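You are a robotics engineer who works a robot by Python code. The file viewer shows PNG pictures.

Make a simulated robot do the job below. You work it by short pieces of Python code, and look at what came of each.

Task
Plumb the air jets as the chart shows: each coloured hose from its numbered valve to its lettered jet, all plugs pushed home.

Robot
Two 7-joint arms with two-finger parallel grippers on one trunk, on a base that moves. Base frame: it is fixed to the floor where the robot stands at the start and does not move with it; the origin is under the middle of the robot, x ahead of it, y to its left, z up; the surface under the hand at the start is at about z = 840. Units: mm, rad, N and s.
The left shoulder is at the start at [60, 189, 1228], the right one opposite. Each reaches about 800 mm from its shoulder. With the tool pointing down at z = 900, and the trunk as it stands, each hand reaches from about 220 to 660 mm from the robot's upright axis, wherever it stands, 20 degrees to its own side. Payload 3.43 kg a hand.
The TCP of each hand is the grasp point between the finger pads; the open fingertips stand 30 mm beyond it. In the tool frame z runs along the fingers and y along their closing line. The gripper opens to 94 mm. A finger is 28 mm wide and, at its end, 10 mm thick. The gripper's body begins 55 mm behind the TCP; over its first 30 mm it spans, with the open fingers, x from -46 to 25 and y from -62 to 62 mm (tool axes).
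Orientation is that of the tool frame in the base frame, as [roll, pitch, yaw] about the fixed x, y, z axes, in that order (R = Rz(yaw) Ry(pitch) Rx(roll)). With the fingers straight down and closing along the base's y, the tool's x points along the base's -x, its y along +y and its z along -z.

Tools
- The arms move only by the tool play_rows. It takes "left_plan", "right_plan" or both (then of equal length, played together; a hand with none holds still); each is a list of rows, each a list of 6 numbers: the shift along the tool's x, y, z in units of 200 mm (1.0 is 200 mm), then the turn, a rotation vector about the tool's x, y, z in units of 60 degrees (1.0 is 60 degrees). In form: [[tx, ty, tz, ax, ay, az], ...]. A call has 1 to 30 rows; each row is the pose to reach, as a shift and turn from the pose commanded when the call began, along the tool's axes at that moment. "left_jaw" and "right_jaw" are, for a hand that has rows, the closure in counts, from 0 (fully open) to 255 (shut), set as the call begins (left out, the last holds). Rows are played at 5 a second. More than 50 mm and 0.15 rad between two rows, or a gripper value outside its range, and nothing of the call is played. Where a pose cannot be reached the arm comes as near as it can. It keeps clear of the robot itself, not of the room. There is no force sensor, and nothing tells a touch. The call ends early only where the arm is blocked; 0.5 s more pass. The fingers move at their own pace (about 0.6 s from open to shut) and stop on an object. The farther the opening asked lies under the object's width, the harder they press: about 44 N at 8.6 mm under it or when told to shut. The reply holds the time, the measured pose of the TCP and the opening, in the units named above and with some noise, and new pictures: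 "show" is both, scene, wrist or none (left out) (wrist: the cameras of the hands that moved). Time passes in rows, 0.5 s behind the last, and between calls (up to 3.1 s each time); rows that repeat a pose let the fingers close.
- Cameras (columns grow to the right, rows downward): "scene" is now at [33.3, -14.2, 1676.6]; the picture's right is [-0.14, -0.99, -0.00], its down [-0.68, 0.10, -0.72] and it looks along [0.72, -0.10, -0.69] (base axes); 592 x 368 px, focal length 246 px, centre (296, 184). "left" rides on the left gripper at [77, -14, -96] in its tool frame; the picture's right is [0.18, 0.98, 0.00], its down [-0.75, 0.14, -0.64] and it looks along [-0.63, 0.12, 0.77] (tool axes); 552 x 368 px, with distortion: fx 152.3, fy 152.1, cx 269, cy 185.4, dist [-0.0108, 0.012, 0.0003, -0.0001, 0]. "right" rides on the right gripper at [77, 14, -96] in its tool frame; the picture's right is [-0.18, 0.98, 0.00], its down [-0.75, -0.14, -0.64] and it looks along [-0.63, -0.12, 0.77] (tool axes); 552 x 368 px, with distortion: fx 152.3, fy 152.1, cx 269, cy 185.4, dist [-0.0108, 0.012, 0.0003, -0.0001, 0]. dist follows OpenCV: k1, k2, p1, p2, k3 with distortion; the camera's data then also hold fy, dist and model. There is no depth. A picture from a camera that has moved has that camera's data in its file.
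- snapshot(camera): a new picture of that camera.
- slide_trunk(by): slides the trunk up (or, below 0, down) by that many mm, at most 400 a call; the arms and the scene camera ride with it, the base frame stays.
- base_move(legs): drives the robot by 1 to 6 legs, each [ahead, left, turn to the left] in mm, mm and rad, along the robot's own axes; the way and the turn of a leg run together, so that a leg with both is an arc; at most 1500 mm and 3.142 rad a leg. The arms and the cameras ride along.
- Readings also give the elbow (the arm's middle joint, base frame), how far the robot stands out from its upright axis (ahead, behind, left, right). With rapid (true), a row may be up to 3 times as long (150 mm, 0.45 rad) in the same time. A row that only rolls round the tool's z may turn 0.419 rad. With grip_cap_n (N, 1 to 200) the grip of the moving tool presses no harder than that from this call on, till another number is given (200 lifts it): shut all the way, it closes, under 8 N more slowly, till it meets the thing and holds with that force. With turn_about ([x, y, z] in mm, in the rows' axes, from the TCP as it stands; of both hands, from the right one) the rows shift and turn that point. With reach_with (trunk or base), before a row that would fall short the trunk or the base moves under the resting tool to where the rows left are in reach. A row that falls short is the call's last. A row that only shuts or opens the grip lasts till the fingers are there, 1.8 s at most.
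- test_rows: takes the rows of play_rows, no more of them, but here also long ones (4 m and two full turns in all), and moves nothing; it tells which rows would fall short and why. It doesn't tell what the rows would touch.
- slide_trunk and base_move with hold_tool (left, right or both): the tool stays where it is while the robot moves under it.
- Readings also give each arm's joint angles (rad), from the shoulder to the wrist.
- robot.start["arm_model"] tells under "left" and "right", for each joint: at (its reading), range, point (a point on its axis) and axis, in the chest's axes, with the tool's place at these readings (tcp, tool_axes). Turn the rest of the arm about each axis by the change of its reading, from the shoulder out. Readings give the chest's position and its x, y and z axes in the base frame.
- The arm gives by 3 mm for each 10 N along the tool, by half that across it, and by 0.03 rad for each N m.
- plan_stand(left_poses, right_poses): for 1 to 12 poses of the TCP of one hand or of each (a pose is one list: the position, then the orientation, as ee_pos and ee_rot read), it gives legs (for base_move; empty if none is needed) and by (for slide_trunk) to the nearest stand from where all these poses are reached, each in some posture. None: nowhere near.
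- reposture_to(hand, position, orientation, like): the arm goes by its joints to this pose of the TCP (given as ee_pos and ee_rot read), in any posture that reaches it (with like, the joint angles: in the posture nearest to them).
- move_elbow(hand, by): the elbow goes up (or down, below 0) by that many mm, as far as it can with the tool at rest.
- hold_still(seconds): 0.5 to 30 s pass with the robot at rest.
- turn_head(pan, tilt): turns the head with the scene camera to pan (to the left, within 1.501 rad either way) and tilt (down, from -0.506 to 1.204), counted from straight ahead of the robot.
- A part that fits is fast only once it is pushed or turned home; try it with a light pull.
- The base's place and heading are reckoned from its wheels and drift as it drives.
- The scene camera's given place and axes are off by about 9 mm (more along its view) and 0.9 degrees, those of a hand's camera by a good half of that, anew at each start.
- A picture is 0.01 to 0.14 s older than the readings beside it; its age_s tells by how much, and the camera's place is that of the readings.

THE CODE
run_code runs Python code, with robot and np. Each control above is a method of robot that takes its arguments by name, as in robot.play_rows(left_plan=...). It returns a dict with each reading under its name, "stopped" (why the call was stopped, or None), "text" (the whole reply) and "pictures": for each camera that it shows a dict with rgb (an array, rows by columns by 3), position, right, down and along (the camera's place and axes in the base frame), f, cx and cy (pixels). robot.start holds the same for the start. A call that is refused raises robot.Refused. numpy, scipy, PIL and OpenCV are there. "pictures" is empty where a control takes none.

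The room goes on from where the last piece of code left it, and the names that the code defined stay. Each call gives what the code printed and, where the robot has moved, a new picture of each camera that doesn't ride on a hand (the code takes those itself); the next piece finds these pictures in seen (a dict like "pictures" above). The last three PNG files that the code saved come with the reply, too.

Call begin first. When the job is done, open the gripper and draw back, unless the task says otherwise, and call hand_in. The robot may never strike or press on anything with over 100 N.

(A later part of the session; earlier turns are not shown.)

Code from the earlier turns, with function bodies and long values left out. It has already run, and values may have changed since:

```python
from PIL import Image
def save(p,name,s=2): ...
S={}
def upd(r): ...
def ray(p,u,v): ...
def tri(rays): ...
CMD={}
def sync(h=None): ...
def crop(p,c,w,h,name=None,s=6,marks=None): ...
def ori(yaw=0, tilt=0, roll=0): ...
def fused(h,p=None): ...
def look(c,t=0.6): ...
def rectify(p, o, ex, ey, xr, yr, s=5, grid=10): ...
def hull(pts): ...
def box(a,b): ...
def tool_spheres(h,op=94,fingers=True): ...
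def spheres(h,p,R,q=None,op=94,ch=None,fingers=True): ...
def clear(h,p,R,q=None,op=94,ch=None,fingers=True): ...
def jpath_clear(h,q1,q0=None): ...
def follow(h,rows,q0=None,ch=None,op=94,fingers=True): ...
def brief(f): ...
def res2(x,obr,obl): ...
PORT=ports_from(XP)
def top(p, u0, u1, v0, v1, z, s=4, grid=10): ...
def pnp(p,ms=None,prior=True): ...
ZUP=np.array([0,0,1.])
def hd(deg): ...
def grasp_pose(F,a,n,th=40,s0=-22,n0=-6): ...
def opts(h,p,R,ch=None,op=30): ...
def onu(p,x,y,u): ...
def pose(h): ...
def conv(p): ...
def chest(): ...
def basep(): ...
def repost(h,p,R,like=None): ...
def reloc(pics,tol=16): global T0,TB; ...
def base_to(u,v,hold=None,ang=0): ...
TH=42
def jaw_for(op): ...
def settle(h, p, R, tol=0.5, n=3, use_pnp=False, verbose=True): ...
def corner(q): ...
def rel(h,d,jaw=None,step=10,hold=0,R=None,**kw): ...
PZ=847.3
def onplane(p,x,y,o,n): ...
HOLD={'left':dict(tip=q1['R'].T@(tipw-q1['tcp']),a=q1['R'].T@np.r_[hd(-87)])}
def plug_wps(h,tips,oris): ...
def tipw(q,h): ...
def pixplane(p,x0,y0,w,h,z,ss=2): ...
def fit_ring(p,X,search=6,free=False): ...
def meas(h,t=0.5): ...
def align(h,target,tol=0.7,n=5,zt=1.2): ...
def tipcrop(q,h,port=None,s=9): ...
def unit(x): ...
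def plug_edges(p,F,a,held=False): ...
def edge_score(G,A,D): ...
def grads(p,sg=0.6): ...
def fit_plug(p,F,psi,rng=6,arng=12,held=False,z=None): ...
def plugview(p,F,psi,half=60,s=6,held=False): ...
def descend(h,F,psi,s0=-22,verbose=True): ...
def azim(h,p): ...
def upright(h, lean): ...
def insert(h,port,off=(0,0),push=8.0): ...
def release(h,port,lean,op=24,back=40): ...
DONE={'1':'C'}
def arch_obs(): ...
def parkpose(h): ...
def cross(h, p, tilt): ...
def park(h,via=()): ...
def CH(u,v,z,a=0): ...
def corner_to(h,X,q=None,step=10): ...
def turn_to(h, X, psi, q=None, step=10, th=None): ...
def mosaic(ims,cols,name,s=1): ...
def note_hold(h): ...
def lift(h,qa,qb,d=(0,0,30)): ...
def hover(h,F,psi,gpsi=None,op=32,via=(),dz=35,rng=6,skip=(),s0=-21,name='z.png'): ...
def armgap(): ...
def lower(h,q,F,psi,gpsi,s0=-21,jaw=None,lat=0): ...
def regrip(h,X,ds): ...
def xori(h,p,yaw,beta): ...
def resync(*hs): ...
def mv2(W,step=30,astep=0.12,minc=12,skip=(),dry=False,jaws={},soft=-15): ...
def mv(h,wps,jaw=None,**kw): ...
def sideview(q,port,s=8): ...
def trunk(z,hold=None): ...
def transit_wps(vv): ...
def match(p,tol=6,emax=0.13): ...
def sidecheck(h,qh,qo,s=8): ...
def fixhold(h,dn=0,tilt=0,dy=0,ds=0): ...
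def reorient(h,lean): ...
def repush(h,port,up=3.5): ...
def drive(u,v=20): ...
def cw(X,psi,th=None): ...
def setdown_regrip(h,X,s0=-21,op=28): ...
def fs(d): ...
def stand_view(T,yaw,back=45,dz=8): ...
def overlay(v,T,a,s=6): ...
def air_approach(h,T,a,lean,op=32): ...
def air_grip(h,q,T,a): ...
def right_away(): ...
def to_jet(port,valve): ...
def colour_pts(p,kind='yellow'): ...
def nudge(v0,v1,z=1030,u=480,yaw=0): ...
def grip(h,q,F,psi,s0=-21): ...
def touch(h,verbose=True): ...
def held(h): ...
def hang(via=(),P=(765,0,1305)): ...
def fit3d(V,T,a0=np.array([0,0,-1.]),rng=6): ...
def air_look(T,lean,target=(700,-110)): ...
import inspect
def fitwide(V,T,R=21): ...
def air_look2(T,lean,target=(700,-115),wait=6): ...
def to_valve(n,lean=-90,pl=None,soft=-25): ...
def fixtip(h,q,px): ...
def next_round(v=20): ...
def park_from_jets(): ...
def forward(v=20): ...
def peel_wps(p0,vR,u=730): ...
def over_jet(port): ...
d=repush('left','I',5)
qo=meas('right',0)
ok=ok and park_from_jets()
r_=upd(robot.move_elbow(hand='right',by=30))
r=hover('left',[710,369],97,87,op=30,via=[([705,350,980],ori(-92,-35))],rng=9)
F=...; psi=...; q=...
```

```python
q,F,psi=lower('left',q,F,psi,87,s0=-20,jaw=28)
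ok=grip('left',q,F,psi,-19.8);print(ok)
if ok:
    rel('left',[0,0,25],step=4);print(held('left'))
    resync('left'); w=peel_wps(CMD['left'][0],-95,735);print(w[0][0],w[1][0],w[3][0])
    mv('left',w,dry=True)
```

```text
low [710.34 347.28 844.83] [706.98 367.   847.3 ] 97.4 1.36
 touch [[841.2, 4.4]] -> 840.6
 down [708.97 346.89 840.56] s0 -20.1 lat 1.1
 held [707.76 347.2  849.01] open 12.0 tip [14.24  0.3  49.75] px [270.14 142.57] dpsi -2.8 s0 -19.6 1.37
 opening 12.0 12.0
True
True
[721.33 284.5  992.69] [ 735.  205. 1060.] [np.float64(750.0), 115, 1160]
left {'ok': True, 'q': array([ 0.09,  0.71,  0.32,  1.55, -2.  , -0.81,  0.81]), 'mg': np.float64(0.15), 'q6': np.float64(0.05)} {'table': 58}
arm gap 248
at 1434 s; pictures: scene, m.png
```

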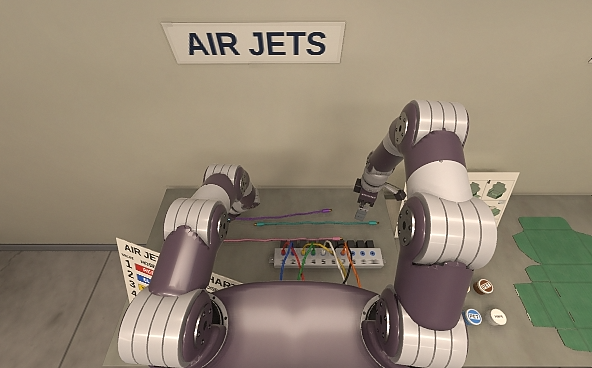

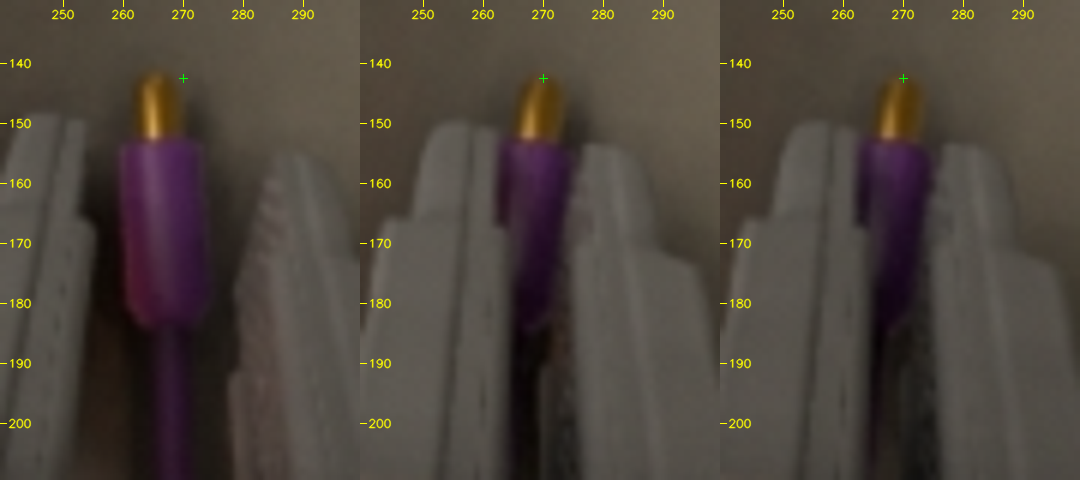

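```python
ok=mv('left',w[:1],step=12,astep=0.08) and held('left') and mv('left',w[1:],step=14,astep=0.1)
print(ok,held('left'));save(look('scene',0),'scene.png',2)
if ok: v,ps=hang(via=[([750,60,1240],None),([750,25,1305],None)],P=(735,0,1305))
```

```text
left pos [722.61 284.7  992.3 ] err [ 1.28  0.21 -0.39] rerr [0.14 0.17 0.07] open 12.0 q [-0.061, 1.11, 0.312, 1.351, -1.0, 0.641, -0.648] t 1436.4
left pos [ 752.86  113.93 1158.3 ] err [ 2.86 -1.07 -1.7 ] rerr [0.37 0.17 0.1 ] open 12.0 q [0.086, 0.895, -0.054, 1.766, -1.979, -0.796, 0.78] t 1444.5
True True
left pos [ 738.1    -2.17 1302.6 ] err [ 3.1  -2.17 -2.4 ] rerr [0.22 0.41 0.19] open 12.0 q [-0.173, 0.656, -0.164, 1.751, -2.187, -0.878, 1.286] t 1448.8
right pos [ 596.94 -195.6  1000.4 ] err [-0.18  1.35 -2.2 ] rerr [-0.06  0.12  0.29] open 94.1 q [0.536, 0.855, 0.665, 1.791, -1.311, -0.761, -0.25] t 1454.7
at 1457 s; pictures: scene, scene.png, z.png
```

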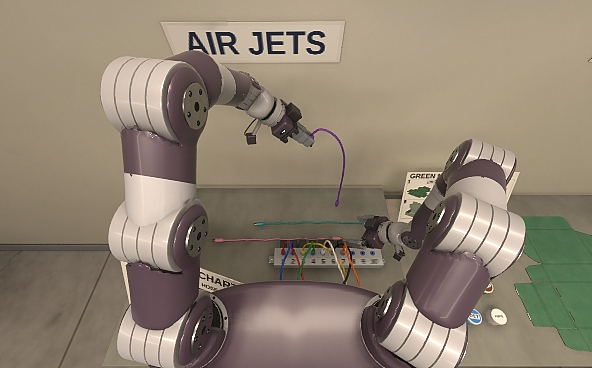

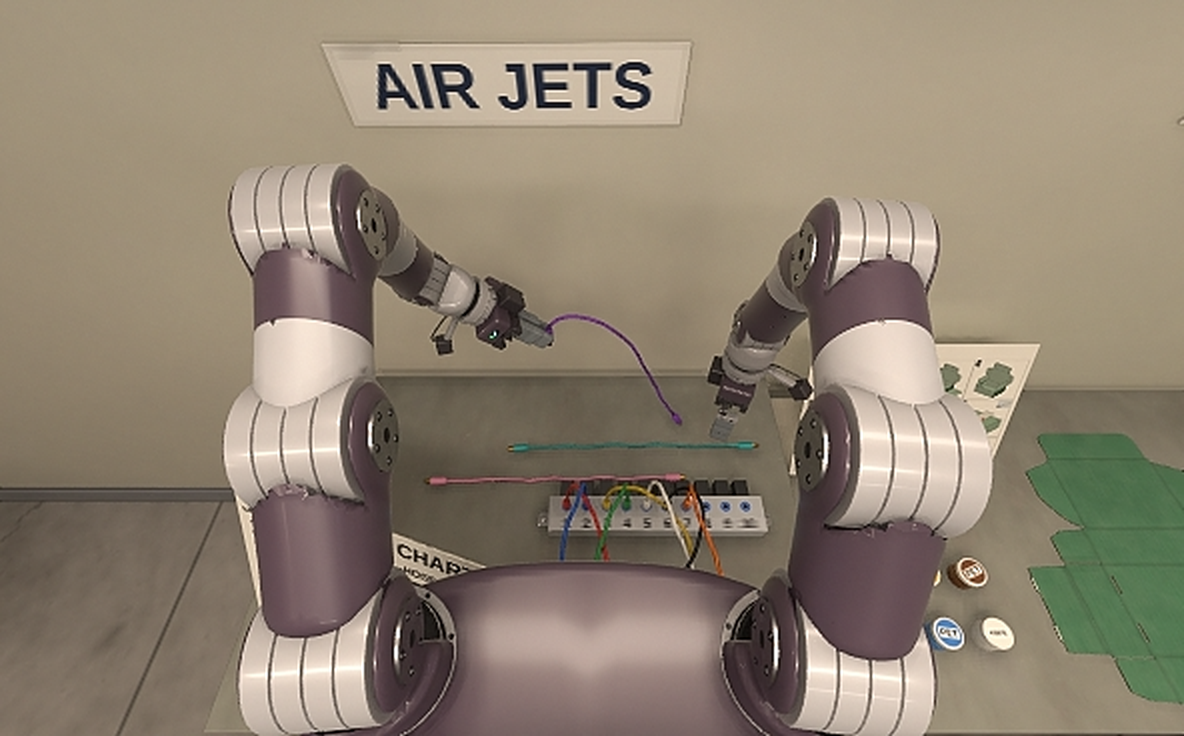

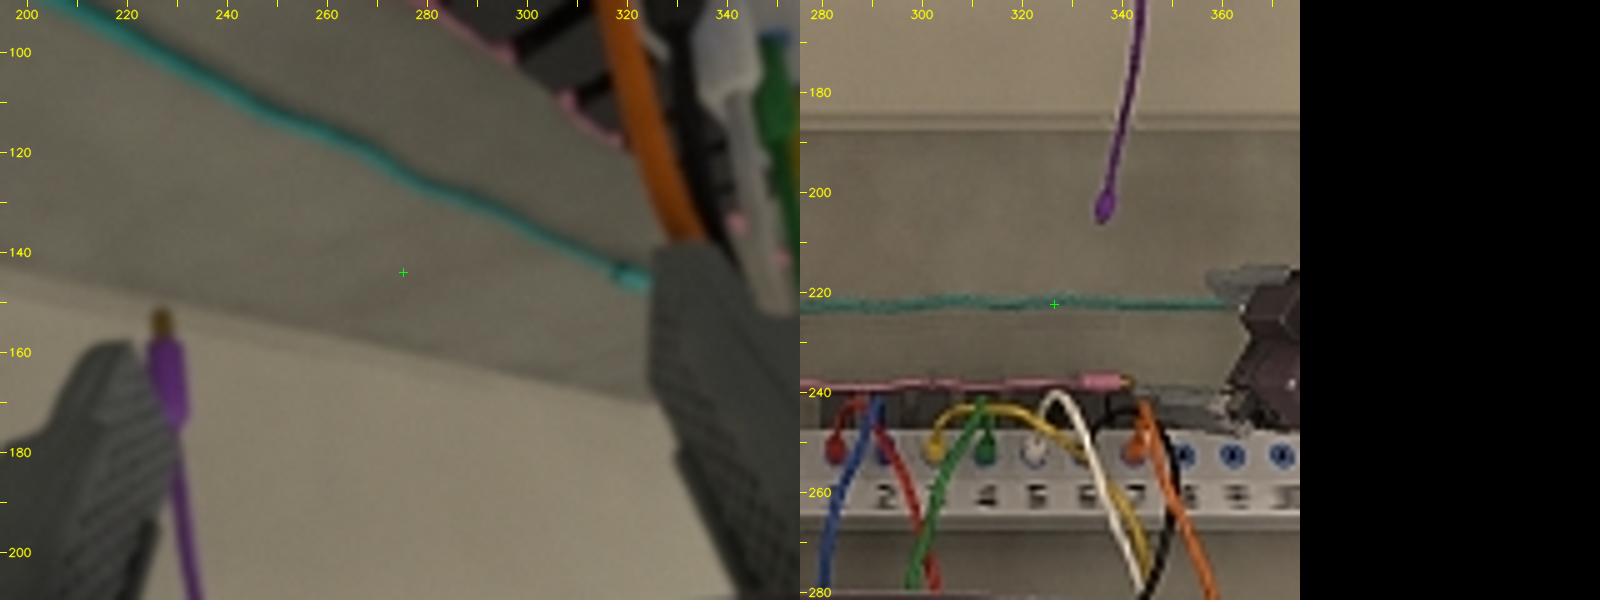

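```python
T,res=tri([ray(v,227,151.3),ray(ps,335.7,207.5)]);print(T,res)
def air_look2(T,lean,target=(700,-115),wait=6,yaws=(58,108)):
    d=np.r_[np.array(target)-T[:2],0];resync()
    if np.linalg.norm(d)>15:
        ok=mv('right',[stand_view(T+d,yaws[0],75,25)]) and mv('left',[(CMD['left'][0]+d,None)],step=6);T=T+d
        if not ok: return None
    V=[]
    for yaw,bk,dz in((yaws[0],60,22),(yaws[1],55,12),(lean+180,55,12)):
        if not mv('right',[stand_view(T,yaw,bk,dz)]): return None
        V.append(meas('right',wait if not V else 0.8))
    T,a,sc=fitwide(V,T);print('tip',T,a,round(sc,2),[v['n'] for v in V],[np.round(v_['tcp']-v_['fused'],1) for v_ in V])
    mosaic([overlay(v,T,a) for v in V],3,'z.png');return V,T,a
r=air_look2(T,-90,target=(712,-130),wait=5)
if r: V,T,a=r
```

```text
[ 736.31 -143.8   914.93] [2.1952291277103426, 2.195229127710512]
right pos [ 659.75 -216.74  983.9 ] err [-0.13 -3.34 -3.63] rerr [ 0.34  0.01 -0.07] open 94.1 q [0.499, 1.03, 0.476, 1.604, -1.541, -0.737, 0.049] t 1458.8
left pos [ 714.24   10.53 1303.6 ] err [ 0.16 -1.54  0.56] rerr [ 0.02 -0.01  0.  ] open 12.0 q [-0.152, 0.572, -0.138, 1.864, -2.154, -0.859, 1.216] t 1460.2
right pos [ 667.02 -203.32  982.  ] err [-0.81 -2.63 -2.53] rerr [ 0.18 -0.03 -0.36] open 94.1 q [0.456, 1.031, 0.482, 1.595, -1.494, -0.733, 0.049] t 1461.1
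right pos [ 736.79 -206.21  973.7 ] err [ 0.58 -1.7  -0.83] rerr [ 0.2   0.13 -0.28] open 94.1 q [0.33, 1.587, -0.012, 0.871, -2.536, -1.251, 0.576] t 1468.3
right pos [ 713.05 -210.89  971.8 ] err [ 1.05 -2.54 -2.73] rerr [ 0.34  0.11 -0.46] open 94.1 q [0.4, 1.356, 0.157, 1.201, -2.283, -0.969, 0.485] t 1470.2
tip [ 720.37 -133.3   914.94] [ 0.04  0.02 -1.  ] 1.21 [0, 2, 1] [array([0., 0., 0.]), array([-0.3,  0.1, -0.3]), array([-0.2, -0.1,  0. ])]
at 1471 s; pictures: scene, z.png
```

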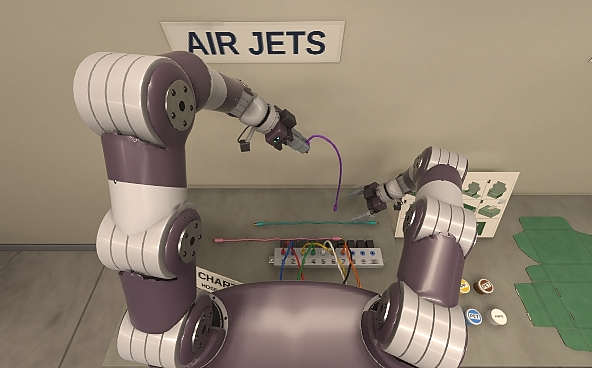

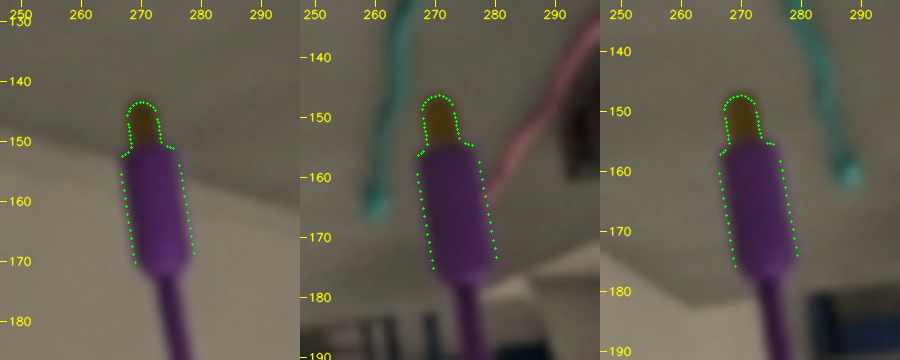

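```python
q=air_approach('right',T,a,-90);print(q['tcp']-q['fused'])
mosaic([overlay(q,T,a),crop(q,(270,170),60,80,s=4)],2,'z.png')
```

```text
e [-0.71 23.85 -0.68] 0
  e [0.76 2.45 1.89] 0
  e [ 0.86 -0.34 -0.3 ] 0
[0. 0. 0.]
at 1475 s; pictures: scene, z.png
```

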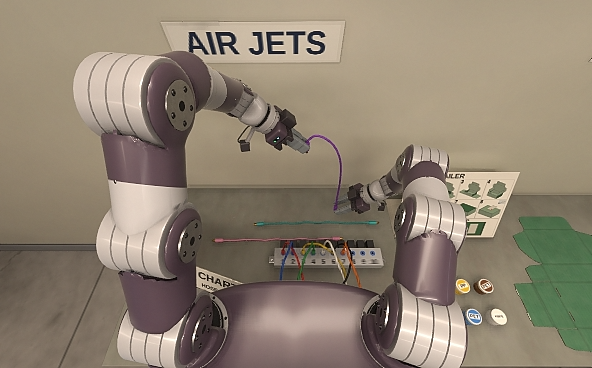

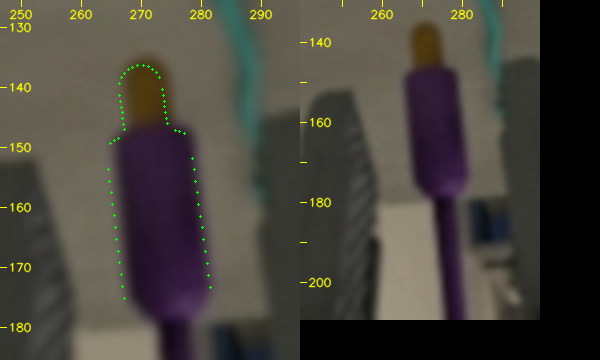

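```python
qb=air_grip('right',q,T,a)
Image.fromarray(crop(qb,(270,160),50,70,s=6,marks=[HOLD['right']['px']])).save('m.png')
if S['right_opening']>10.5: q=to_valve('8',pl=[690,-60,1175])
```

```text
held 12.6 [16.12  0.22 51.05] [0.67 0.   0.74] [0.22 0.49] [270.38 136.19]
left pos [ 692.    -58.74 1175.3 ] err [2.   1.26 0.3 ] rerr [0.18 0.01 0.14] open 12.0 q [-0.332, 0.749, 0.04, 1.864, -1.682, -0.628, 0.773] t 1480.8
right pos [ 564.31 -215.85  947.5 ] err [ 0.35  0.67 -0.67] rerr [-0.06 -0.15 -0.07] open 12.2 q [0.583, 1.154, 0.459, 1.553, -2.122, -0.717, -0.035] t 1484.1
[ 1.01 -0.4  21.75] ['8', '9', '10']
at 1485 s; pictures: scene, m.png, right.png, z.png
```

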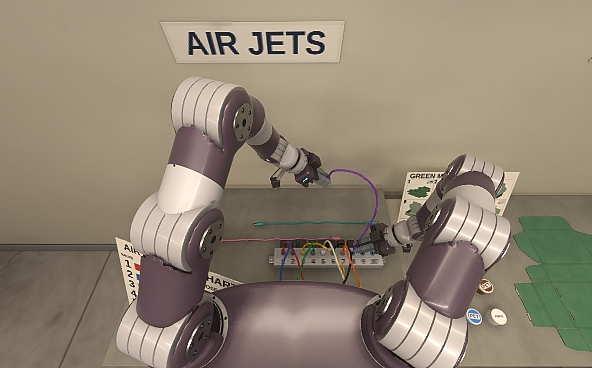

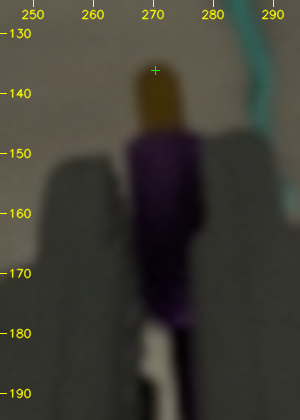

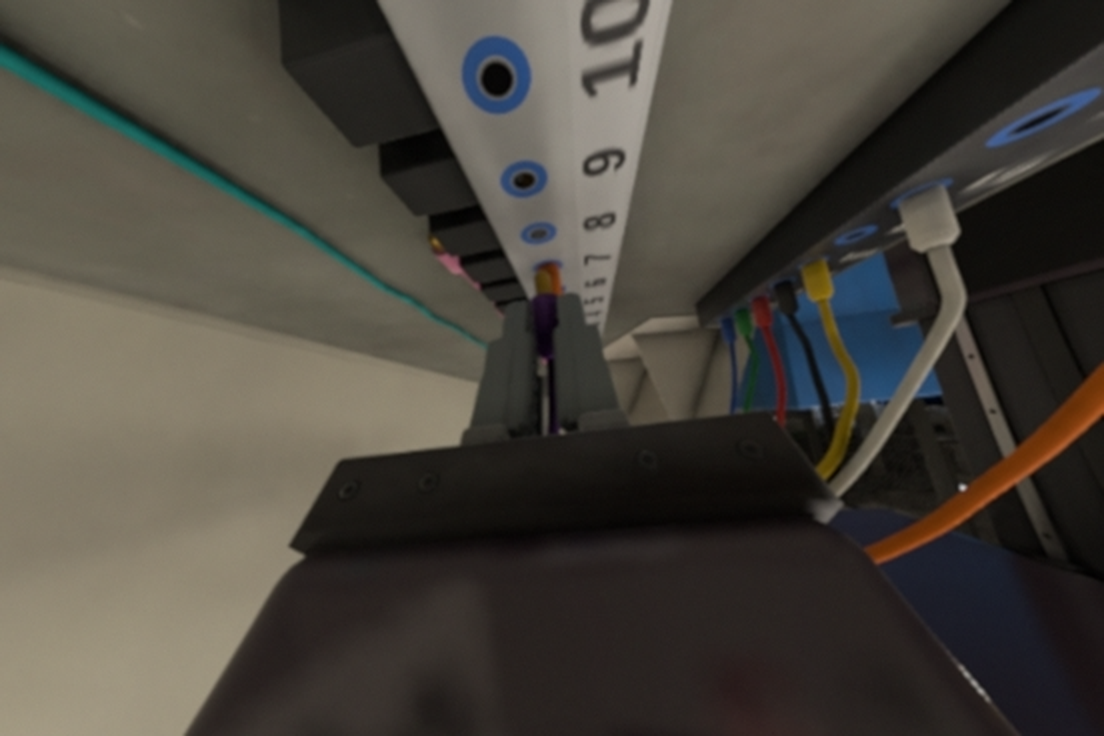

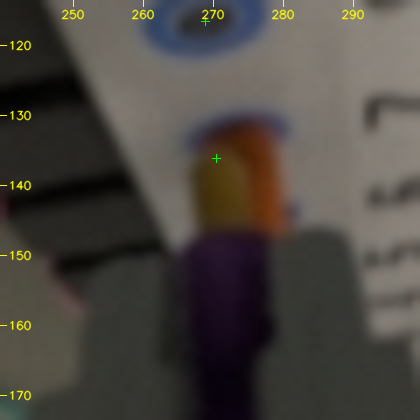

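```python
fixtip('right',q,(270.4,134.9))
ok,q=insert('right','8',(-0.3,0.5));print(ok)
```

```text
fixtip [1.36 0.19] [17.02  0.42 52.06]
  err [ -1.04   0.92 -16.52] ['8', '9', '10'] 0.03
  err [-0.53 -0.    0.51] ['8', '9', '10'] 0.04
  cmd -2 tip [-0.08 -0.07  0.17] 2 [-0.04 -0.12  0.05]
  cmd -6 tip [-0.86  0.25 -3.33] 2 [ 0.08 -0.1  -0.03]
  cmd -11 tip [-0.79  1.05 -6.84] 2 [ 0.15 -0.36 -0.08]
  cmd -16 tip [ -0.71   0.91 -10.21] 2 [ 0.48 -0.43 -0.12]
  cmd -19.5 tip [ -0.7    0.88 -14.01] 2 [ 0.32 -0.41 -0.04]
  cmd -22.5 tip [ -0.69   1.07 -15.45] 2 [ 0.73 -0.4  -0.07]
  stop at -15.4 lag 7.1
True
at 1495 s; pictures: scene, m.png
```

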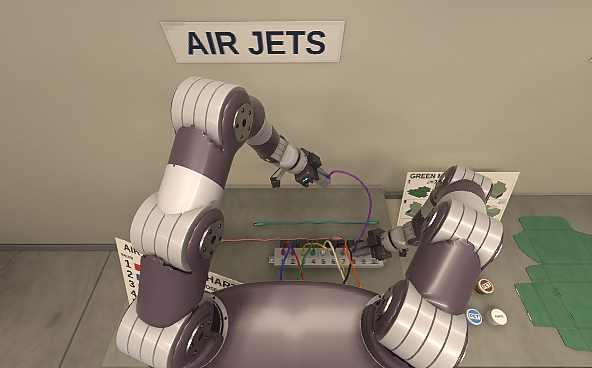

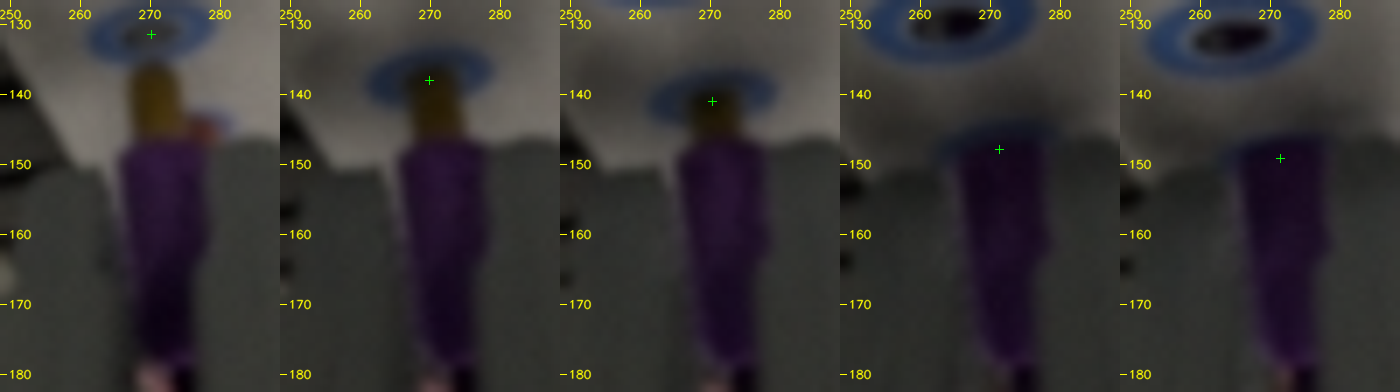

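```python
rel('right',[0,0,-7.5],step=2);q=meas('right');print(tipw(q,'right')-PORT['8']);rel('right',[0,0,7.5],step=3)
q=release('right','8',-90,op=30)
Image.fromarray(sideview(q,'8')).save('z.png')
resync();print(mv('right',[(CMD['right'][0]+[10,-25,55],None),([680,-270,1140],ori(65,42))],dry=True),CMD['right'][0])
```

```text
[ -0.66   1.24 -15.54]
right {'ok': True, 'q': array([ 0.59,  0.74,  0.25,  1.72, -2.11, -0.88,  0.56]), 'mg': np.float64(0.49), 'q6': np.float64(0.77)} {'vblock': 34, 'a7': 56}
arm gap 151
True [ 561.58 -254.92  922.05]
at 1502 s; pictures: scene, m.png, z.png
```

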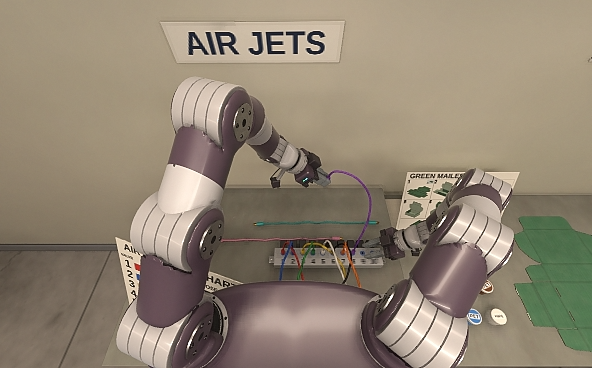

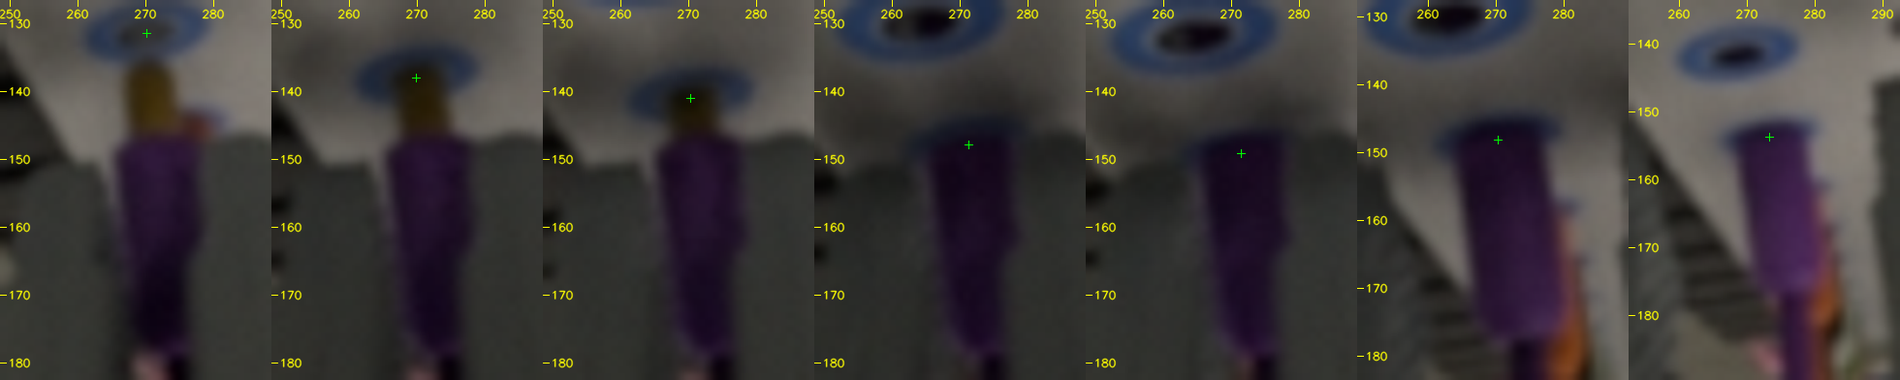

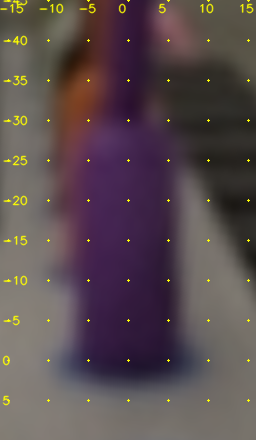

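```python
ok=mv('right',[(CMD['right'][0]+[5,-30,55],None),([660,-330,1160],ori(60,42))])
ok=ok and mv('left',[([690,-110,1180],ori(-75,42))])
if ok:
    drive(-85,0)
    vj=PORT['F'][1]
    ok=mv('left',[([360,(CMD['left'][0][1]+vj)/2,1170],ori(-25,42)),([320,vj,1120],ori(0,42))])
    ok=ok and mv('left',[([290,vj,1040],ori(0,42))])
    q=look('left');reloc([q],14);resync();save(q,'left.png',2);print(held('left'))
```

```text
right pos [ 662.   -329.34 1158.4 ] err [ 2.    0.66 -1.6 ] rerr [-0.05  0.15  0.2 ] open 30.3 q [0.735, 0.724, 0.215, 1.705, -2.204, -0.941, 0.614] t 1504.6
left pos [ 689.46 -110.95 1178.9 ] err [-0.54 -0.95 -1.1 ] rerr [-0.39  0.14 -0.06] open 12.0 q [-0.466, 0.752, 0.047, 1.833, -1.515, -0.532, 0.81] t 1506.1
base None [-82.33   1.37  -0.21] {}
left pos [ 321.75 -122.24 1118.  ] err [ 1.75 -0.13 -2.  ] rerr [-0.2   0.23 -0.19] open 12.0 q [-0.984, 0.75, 0.25, 1.85, 1.318, -0.607, -0.424] t 1512.3
left pos [ 292.2  -121.79 1037.5 ] err [ 2.2   0.31 -2.5 ] rerr [-0.03 -0.23 -0.04] open 12.0 q [-1.056, 0.927, 0.367, 1.728, 1.182, -0.681, -0.166] t 1513.3
reloc [3] [5.2371, -2.4652, 0.0004] rms 0.03
True
at 1514 s; pictures: scene, left.png
```

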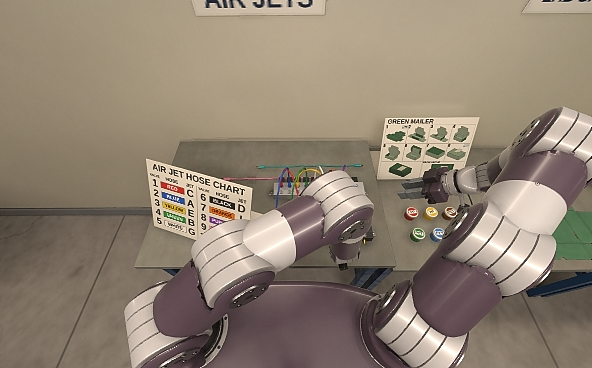

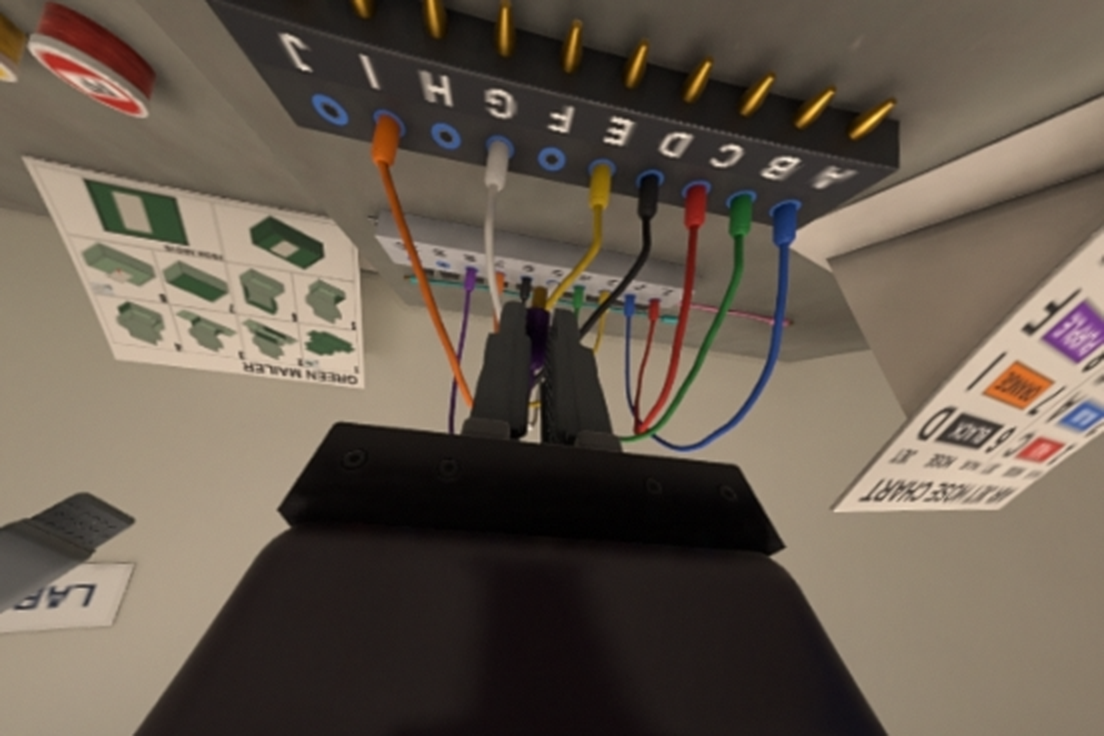

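```python
R_=upright('left',180);port='F'
ok=mv('left',plug_wps('left',[PORT[port]+[-30,0,80],PORT[port]+[-12,0,45],PORT[port]+[0,0,22]],[R_]*3),step=15,soft=-30)
q=meas('left');print(tipw(q,'left')-PORT[port],q['seen'],basep())
save(q,'left.png',2);Image.fromarray(tipcrop(q,'left',port,7)).save('z.png')
```

```text
left pos [ 339.16 -124.77  946.2 ] err [-0.73 -2.37  0.45] rerr [-0.03 -0.05  0.05] open 12.0 q [-0.96, 1.241, 0.346, 1.421, 1.093, -0.667, -0.173] t 1516.4
[-1.62 -1.15 22.69] ['F', 'H', 'J'] [-77.04  -1.29  -0.13]
at 1517 s; pictures: scene, left.png, z.png
```

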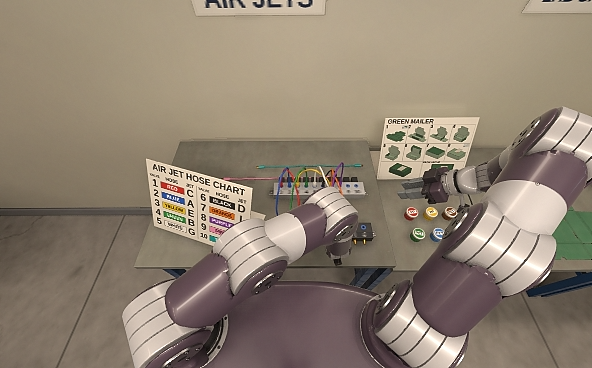

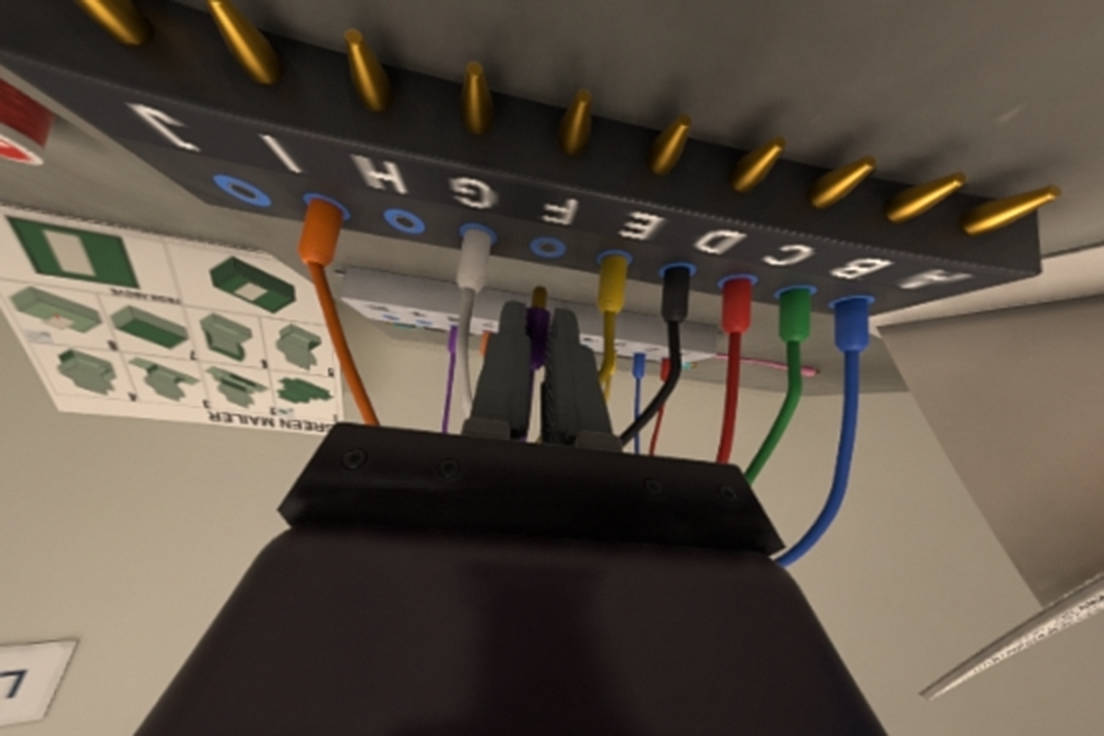

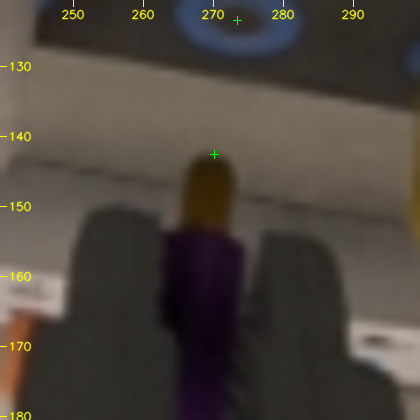

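```python
fixtip('left',q,(269.7,142.6))
ok,q=insert('left','F',(0.7,-0.5));print(ok)
```

```text
fixtip [-0.12 -0.45] [14.16 -0.15 49.67]
  err [  2.4    1.09 -19.21] ['F', 'H', 'J'] 0.03
  err [-1.37 -1.43 -0.75] ['F', 'H', 'J'] 0.01
  err [-0.4  -0.38  0.35] ['F', 'H', 'J'] 0.02
  cmd -2 tip [ 0.52 -0.88 -1.14] 2 [-0.05  0.01 -0.03]
  cmd -6 tip [ 0.23 -0.31 -4.66] 2 [0.04 0.09 0.11]
  cmd -11 tip [ 0.21 -0.34 -8.24] 2 [ 0.01 -0.13  0.11]
  cmd -16 tip [ -0.08  -0.12 -12.04] 2 [ 0.04 -0.5   0.19]
  cmd -19.5 tip [  0.59  -0.46 -14.09] 2 [-0.04 -0.86  0.19]
  cmd -22.5 tip [  0.69  -0.46 -14.12] 2 [-0.08 -1.31  0.26]
  stop at -14.1 lag 8.4
True
at 1529 s; pictures: scene, m.png
```

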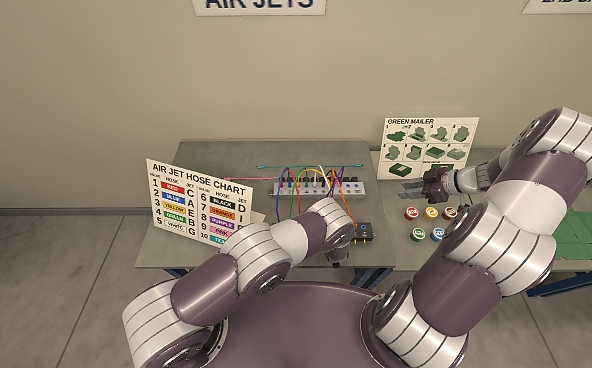

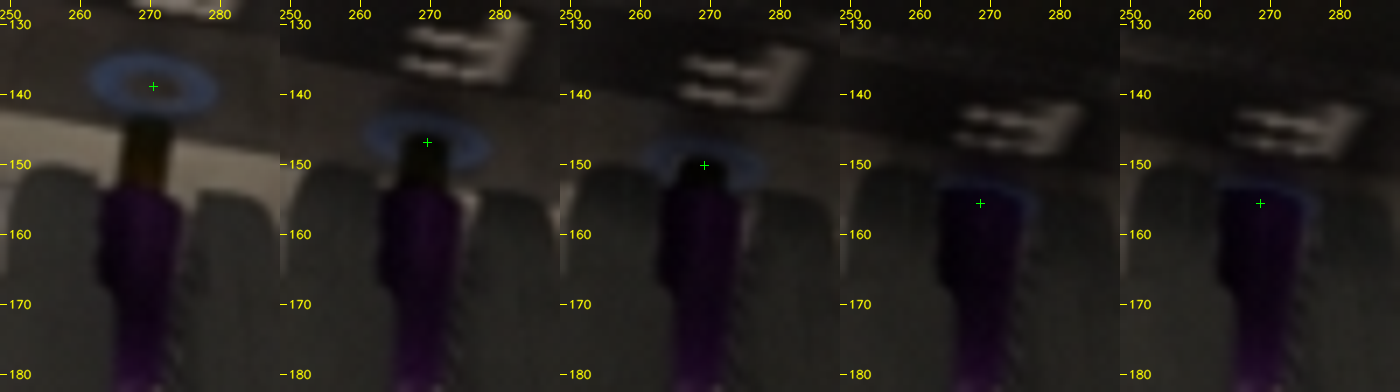

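```python
q=release('left','F',180)
mosaic([sideview(q,p) for p in 'DFI'],3,'m.png');DONE['8']='F';arch_obs()
resync();ok=park('right') and park_from_jets();print(ok)
if ok: forward(20)
```

```text
right pos [ 312.28 -332.22 1235.1 ] err [-0.68 -0.93 -3.  ] rerr [-0.11 -0.2  -0.1 ] open 30.3 q [0.401, 0.293, 0.244, 1.904, -0.002, 0.695, -0.052] t 1538.1
left pos [ 316.21  327.24 1246.8 ] err [ 3.25 -1.48  1.1 ] rerr [-0.18  0.06  0.01] open 24.1 q [0.4, 0.333, 0.164, 1.927, 0.002, 0.721, -0.052] t 1546.4
True
base None [233.38  24.11  -0.13] {}
right pos [ 671.14 -201.96 1059.4 ] err [ 1.14 -1.96 -0.6 ] rerr [ 0.18 -0.16 -0.02] open 30.3 q [0.091, 0.73, 0.419, 1.676, 0.009, 0.312, -1.326] t 1552.7
reloc [2] [-4.7879, -2.1744, -0.0005] rms 0.05
too few
[ 230.76   24.47 1358.3 ] [233.38  24.11  -0.13]
at 1554 s; pictures: scene, m.png, z.png, scene.png
```

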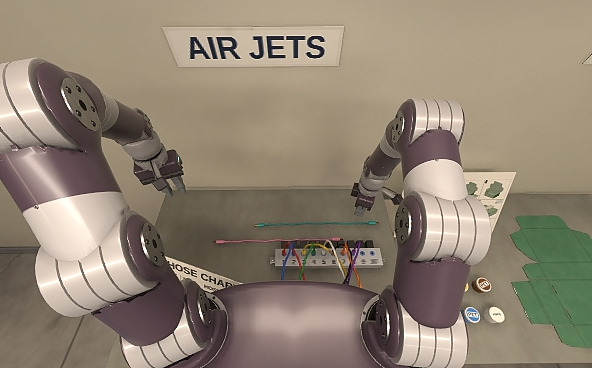

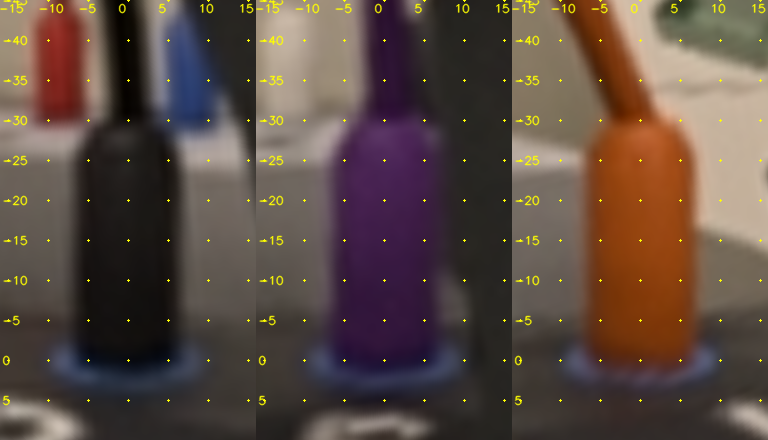

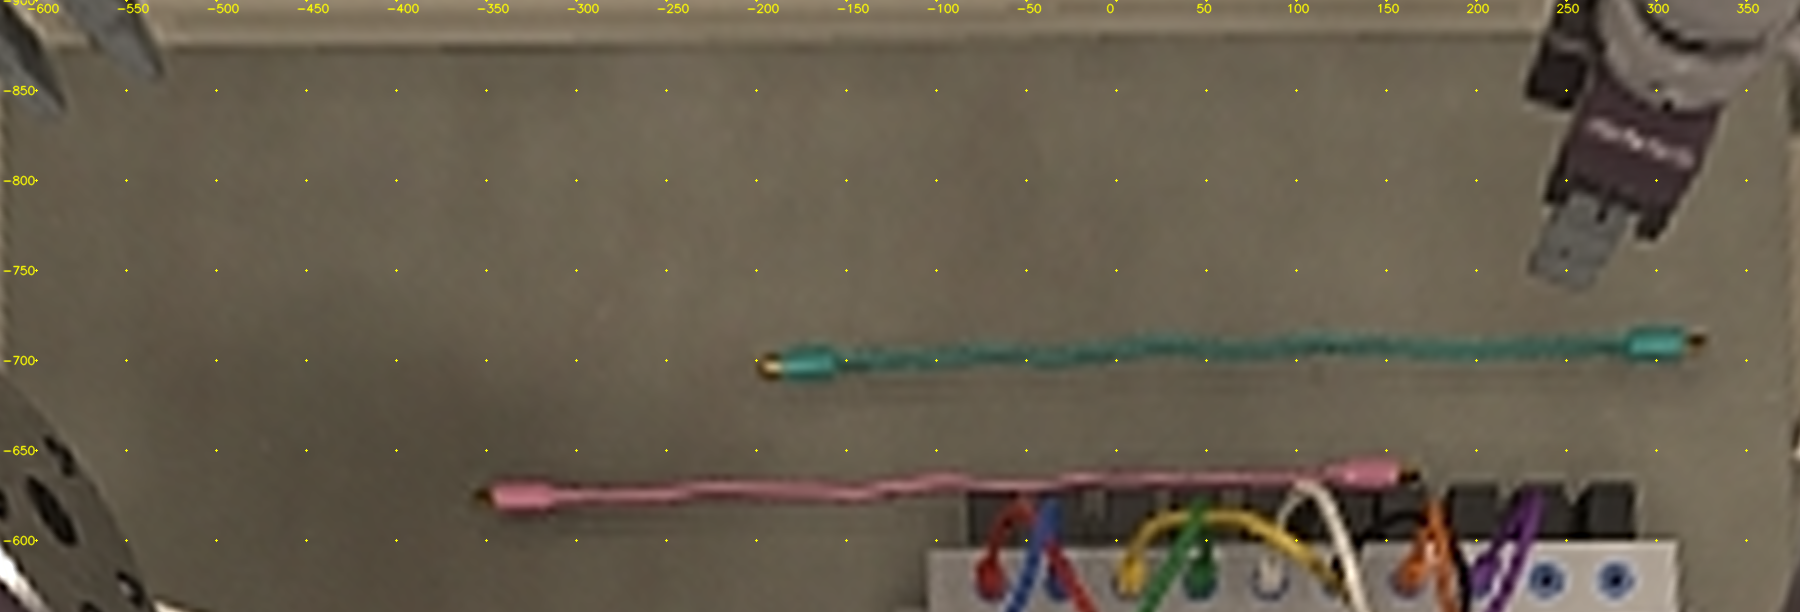

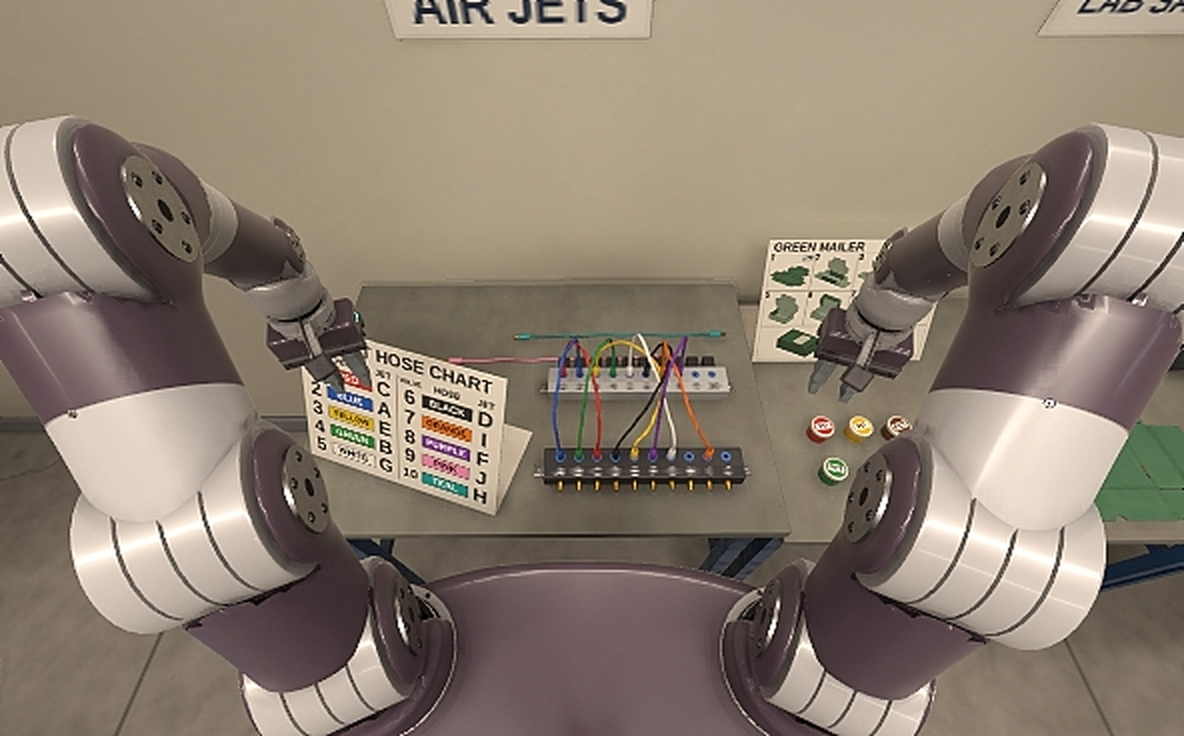

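```python
src=inspect.getsource(reloc).replace('<3: print','<2: print');exec(src,globals())
trunk(1342);reloc([look('right')],14);resync()
F=np.array([620,342,PZ]);psi=91
for gpsi in (97,91,85,80,72):
    gp,gR=grasp_pose(F+hd(psi)*-21,hd(gpsi),ZUP,TH,0,-7)
    print(gpsi,opts('left',gp,gR));mv('left',[([670,330,980],ori(-92,-35)),(gp+[0,0,35],gR),(gp,gR)],dry=True)
```

```text
trunk None [ 230.83   22.67 1345.7 ]
reloc [2] [-4.4336, -1.4761, 0.0005] rms 0.01
97 ['+1 mg 0.10 [-0.15  1.61  0.14  1.32 -1.25  0.86 -0.08] table 37', '-1 mg 0.27 [-0.15  1.28  1.17  0.31  2.11 -0.99  2.7 ] table 37']
left {'ok': True, 'q': array([-0.15,  1.48,  0.44,  1.11, -1.21,  0.87, -0.14]), 'mg': np.float64(0.09), 'q6': np.float64(0.62)} {'table': 2, 'vblock': 59, 'a1': 39}
91 ['+1 mg 0.13 [-0.16  1.69 -0.04  1.51 -1.41  0.83  0.03] table 37', '-1 mg 0.28 [-0.16  1.23  1.25  0.32  2.01 -0.94  2.72] table 37']
left {'ok': True, 'q': array([-0.16,  1.45,  0.47,  1.16, -1.35,  0.85, -0.06]), 'mg': np.float64(0.11), 'q6': np.float64(0.62)} {'table': 2, 'vblock': 59, 'a1': 37}
85 ['+1 mg 0.12 [-0.16  1.56  0.22  1.42 -1.54  0.84  0.08] table 37', '-1 mg 0.25 [-0.16  1.19  1.33  0.32  1.9  -0.9   2.76] table 37']
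left {'ok': True, 'q': array([-0.16,  1.43,  0.5 ,  1.22, -1.5 ,  0.84,  0.01]), 'mg': np.float64(0.12), 'q6': np.float64(0.62)} {'table': 2, 'vblock': 59, 'a1': 38}
80 ['+1 mg 0.12 [-0.17  1.29  0.82  1.01 -1.56  0.84 -0.03] table 37', '-1 mg 0.21 [-0.17  1.16  1.44  0.24  1.83 -0.88  2.75] table 37']
left {'ok': True, 'q': array([-0.17,  1.38,  0.61,  1.19, -1.61,  0.84,  0.06]), 'mg': np.float64(0.12), 'q6': np.float64(0.62)} {'table': 2, 'vblock': 59, 'a1': 40}
72 ['+1 mg 0.13 [-0.16  1.1   1.42  0.43 -1.56  0.83 -0.24] table 37', '-1 mg 0.16 [-0.16  1.1   1.49  0.33  1.62 -0.83  2.84] table 37']
left {'ok': True, 'q': array([-0.16,  1.33,  0.7 ,  1.2 , -1.81,  0.86,  0.13]), 'mg': np.float64(0.1), 'q6': np.float64(0.62)} {'chart': 50, 'table': 2, 'vblock': 59, 'a1': 45}
at 1556 s; pictures: scene
```

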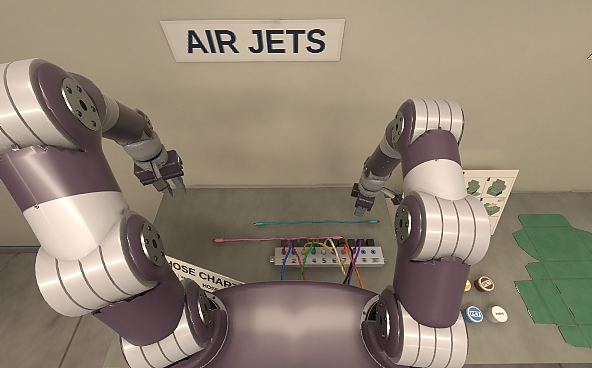

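```python
r=hover('left',[620,342],91,88,op=30,via=[([670,330,980],ori(-92,-35))],rng=9)
if r: q,F,psi=r
```

```text
left pos [622.9  306.64 905.8 ] err [ 2.98 -1.45  0.02] rerr [ 0.18 -0.14  0.04] open 30.0 q [-0.164, 1.292, 0.552, 1.283, -1.426, 0.843, -0.016] t 1561.5
plug [618.73 339.76 847.3 ] 91.6 1.28 rings 0 corner [621.83 320.48 875.56] chest [ 226.28   22.01 1345.8 ]
at 1562 s; pictures: scene, z.png
```

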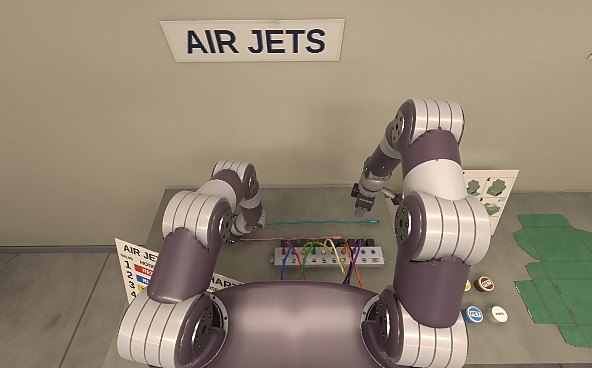

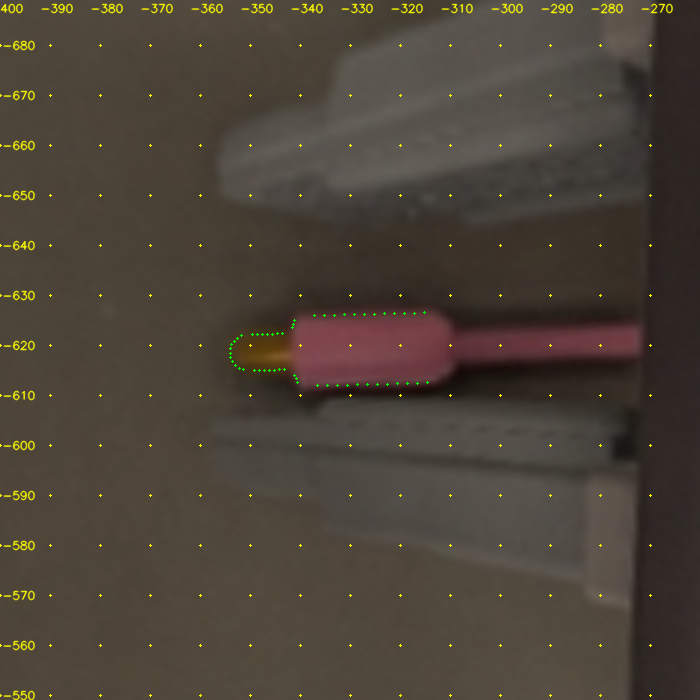

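```python
q,F,psi=lower('left',q,F,psi,89,s0=-20.5,jaw=28)
ok=grip('left',q,F,psi,-20.5);print(ok)
if ok:
    rel('left',[0,0,25],step=4);print(held('left'))
    resync('left'); w=peel_wps(CMD['left'][0],-120,720);w[0]=(w[0][0]+[15,10,0],w[0][1]);print(w[0][0],w[1][0],w[3][0])
    mv('left',w,dry=True)
```

```text
low [617.66 320.24 844.95] [619.06 339.97 847.3 ] 91.5 1.25
 touch [[840.0, 3.2]] -> 840.1
 down [619.93 318.88 840.13] s0 -20.1 lat -0.3
 held [618.82 319.87 849.76] open 11.9 tip [14.51  0.53 50.22] px [270.4  142.17] dpsi -2.1 s0 -20.1 1.29
 opening 11.9 11.9
True
True
[684.37 268.62 992.46] [ 720.  180. 1060.] [np.float64(735.0), 90, 1160]
left {'ok': True, 'q': array([ 0.03,  0.65,  0.33,  1.63, -1.92, -0.77,  0.78]), 'mg': np.float64(0.19), 'q6': np.float64(0.07)} {'table': 58, 'a1': 51}
arm gap 224
at 1575 s; pictures: scene, m.png
```

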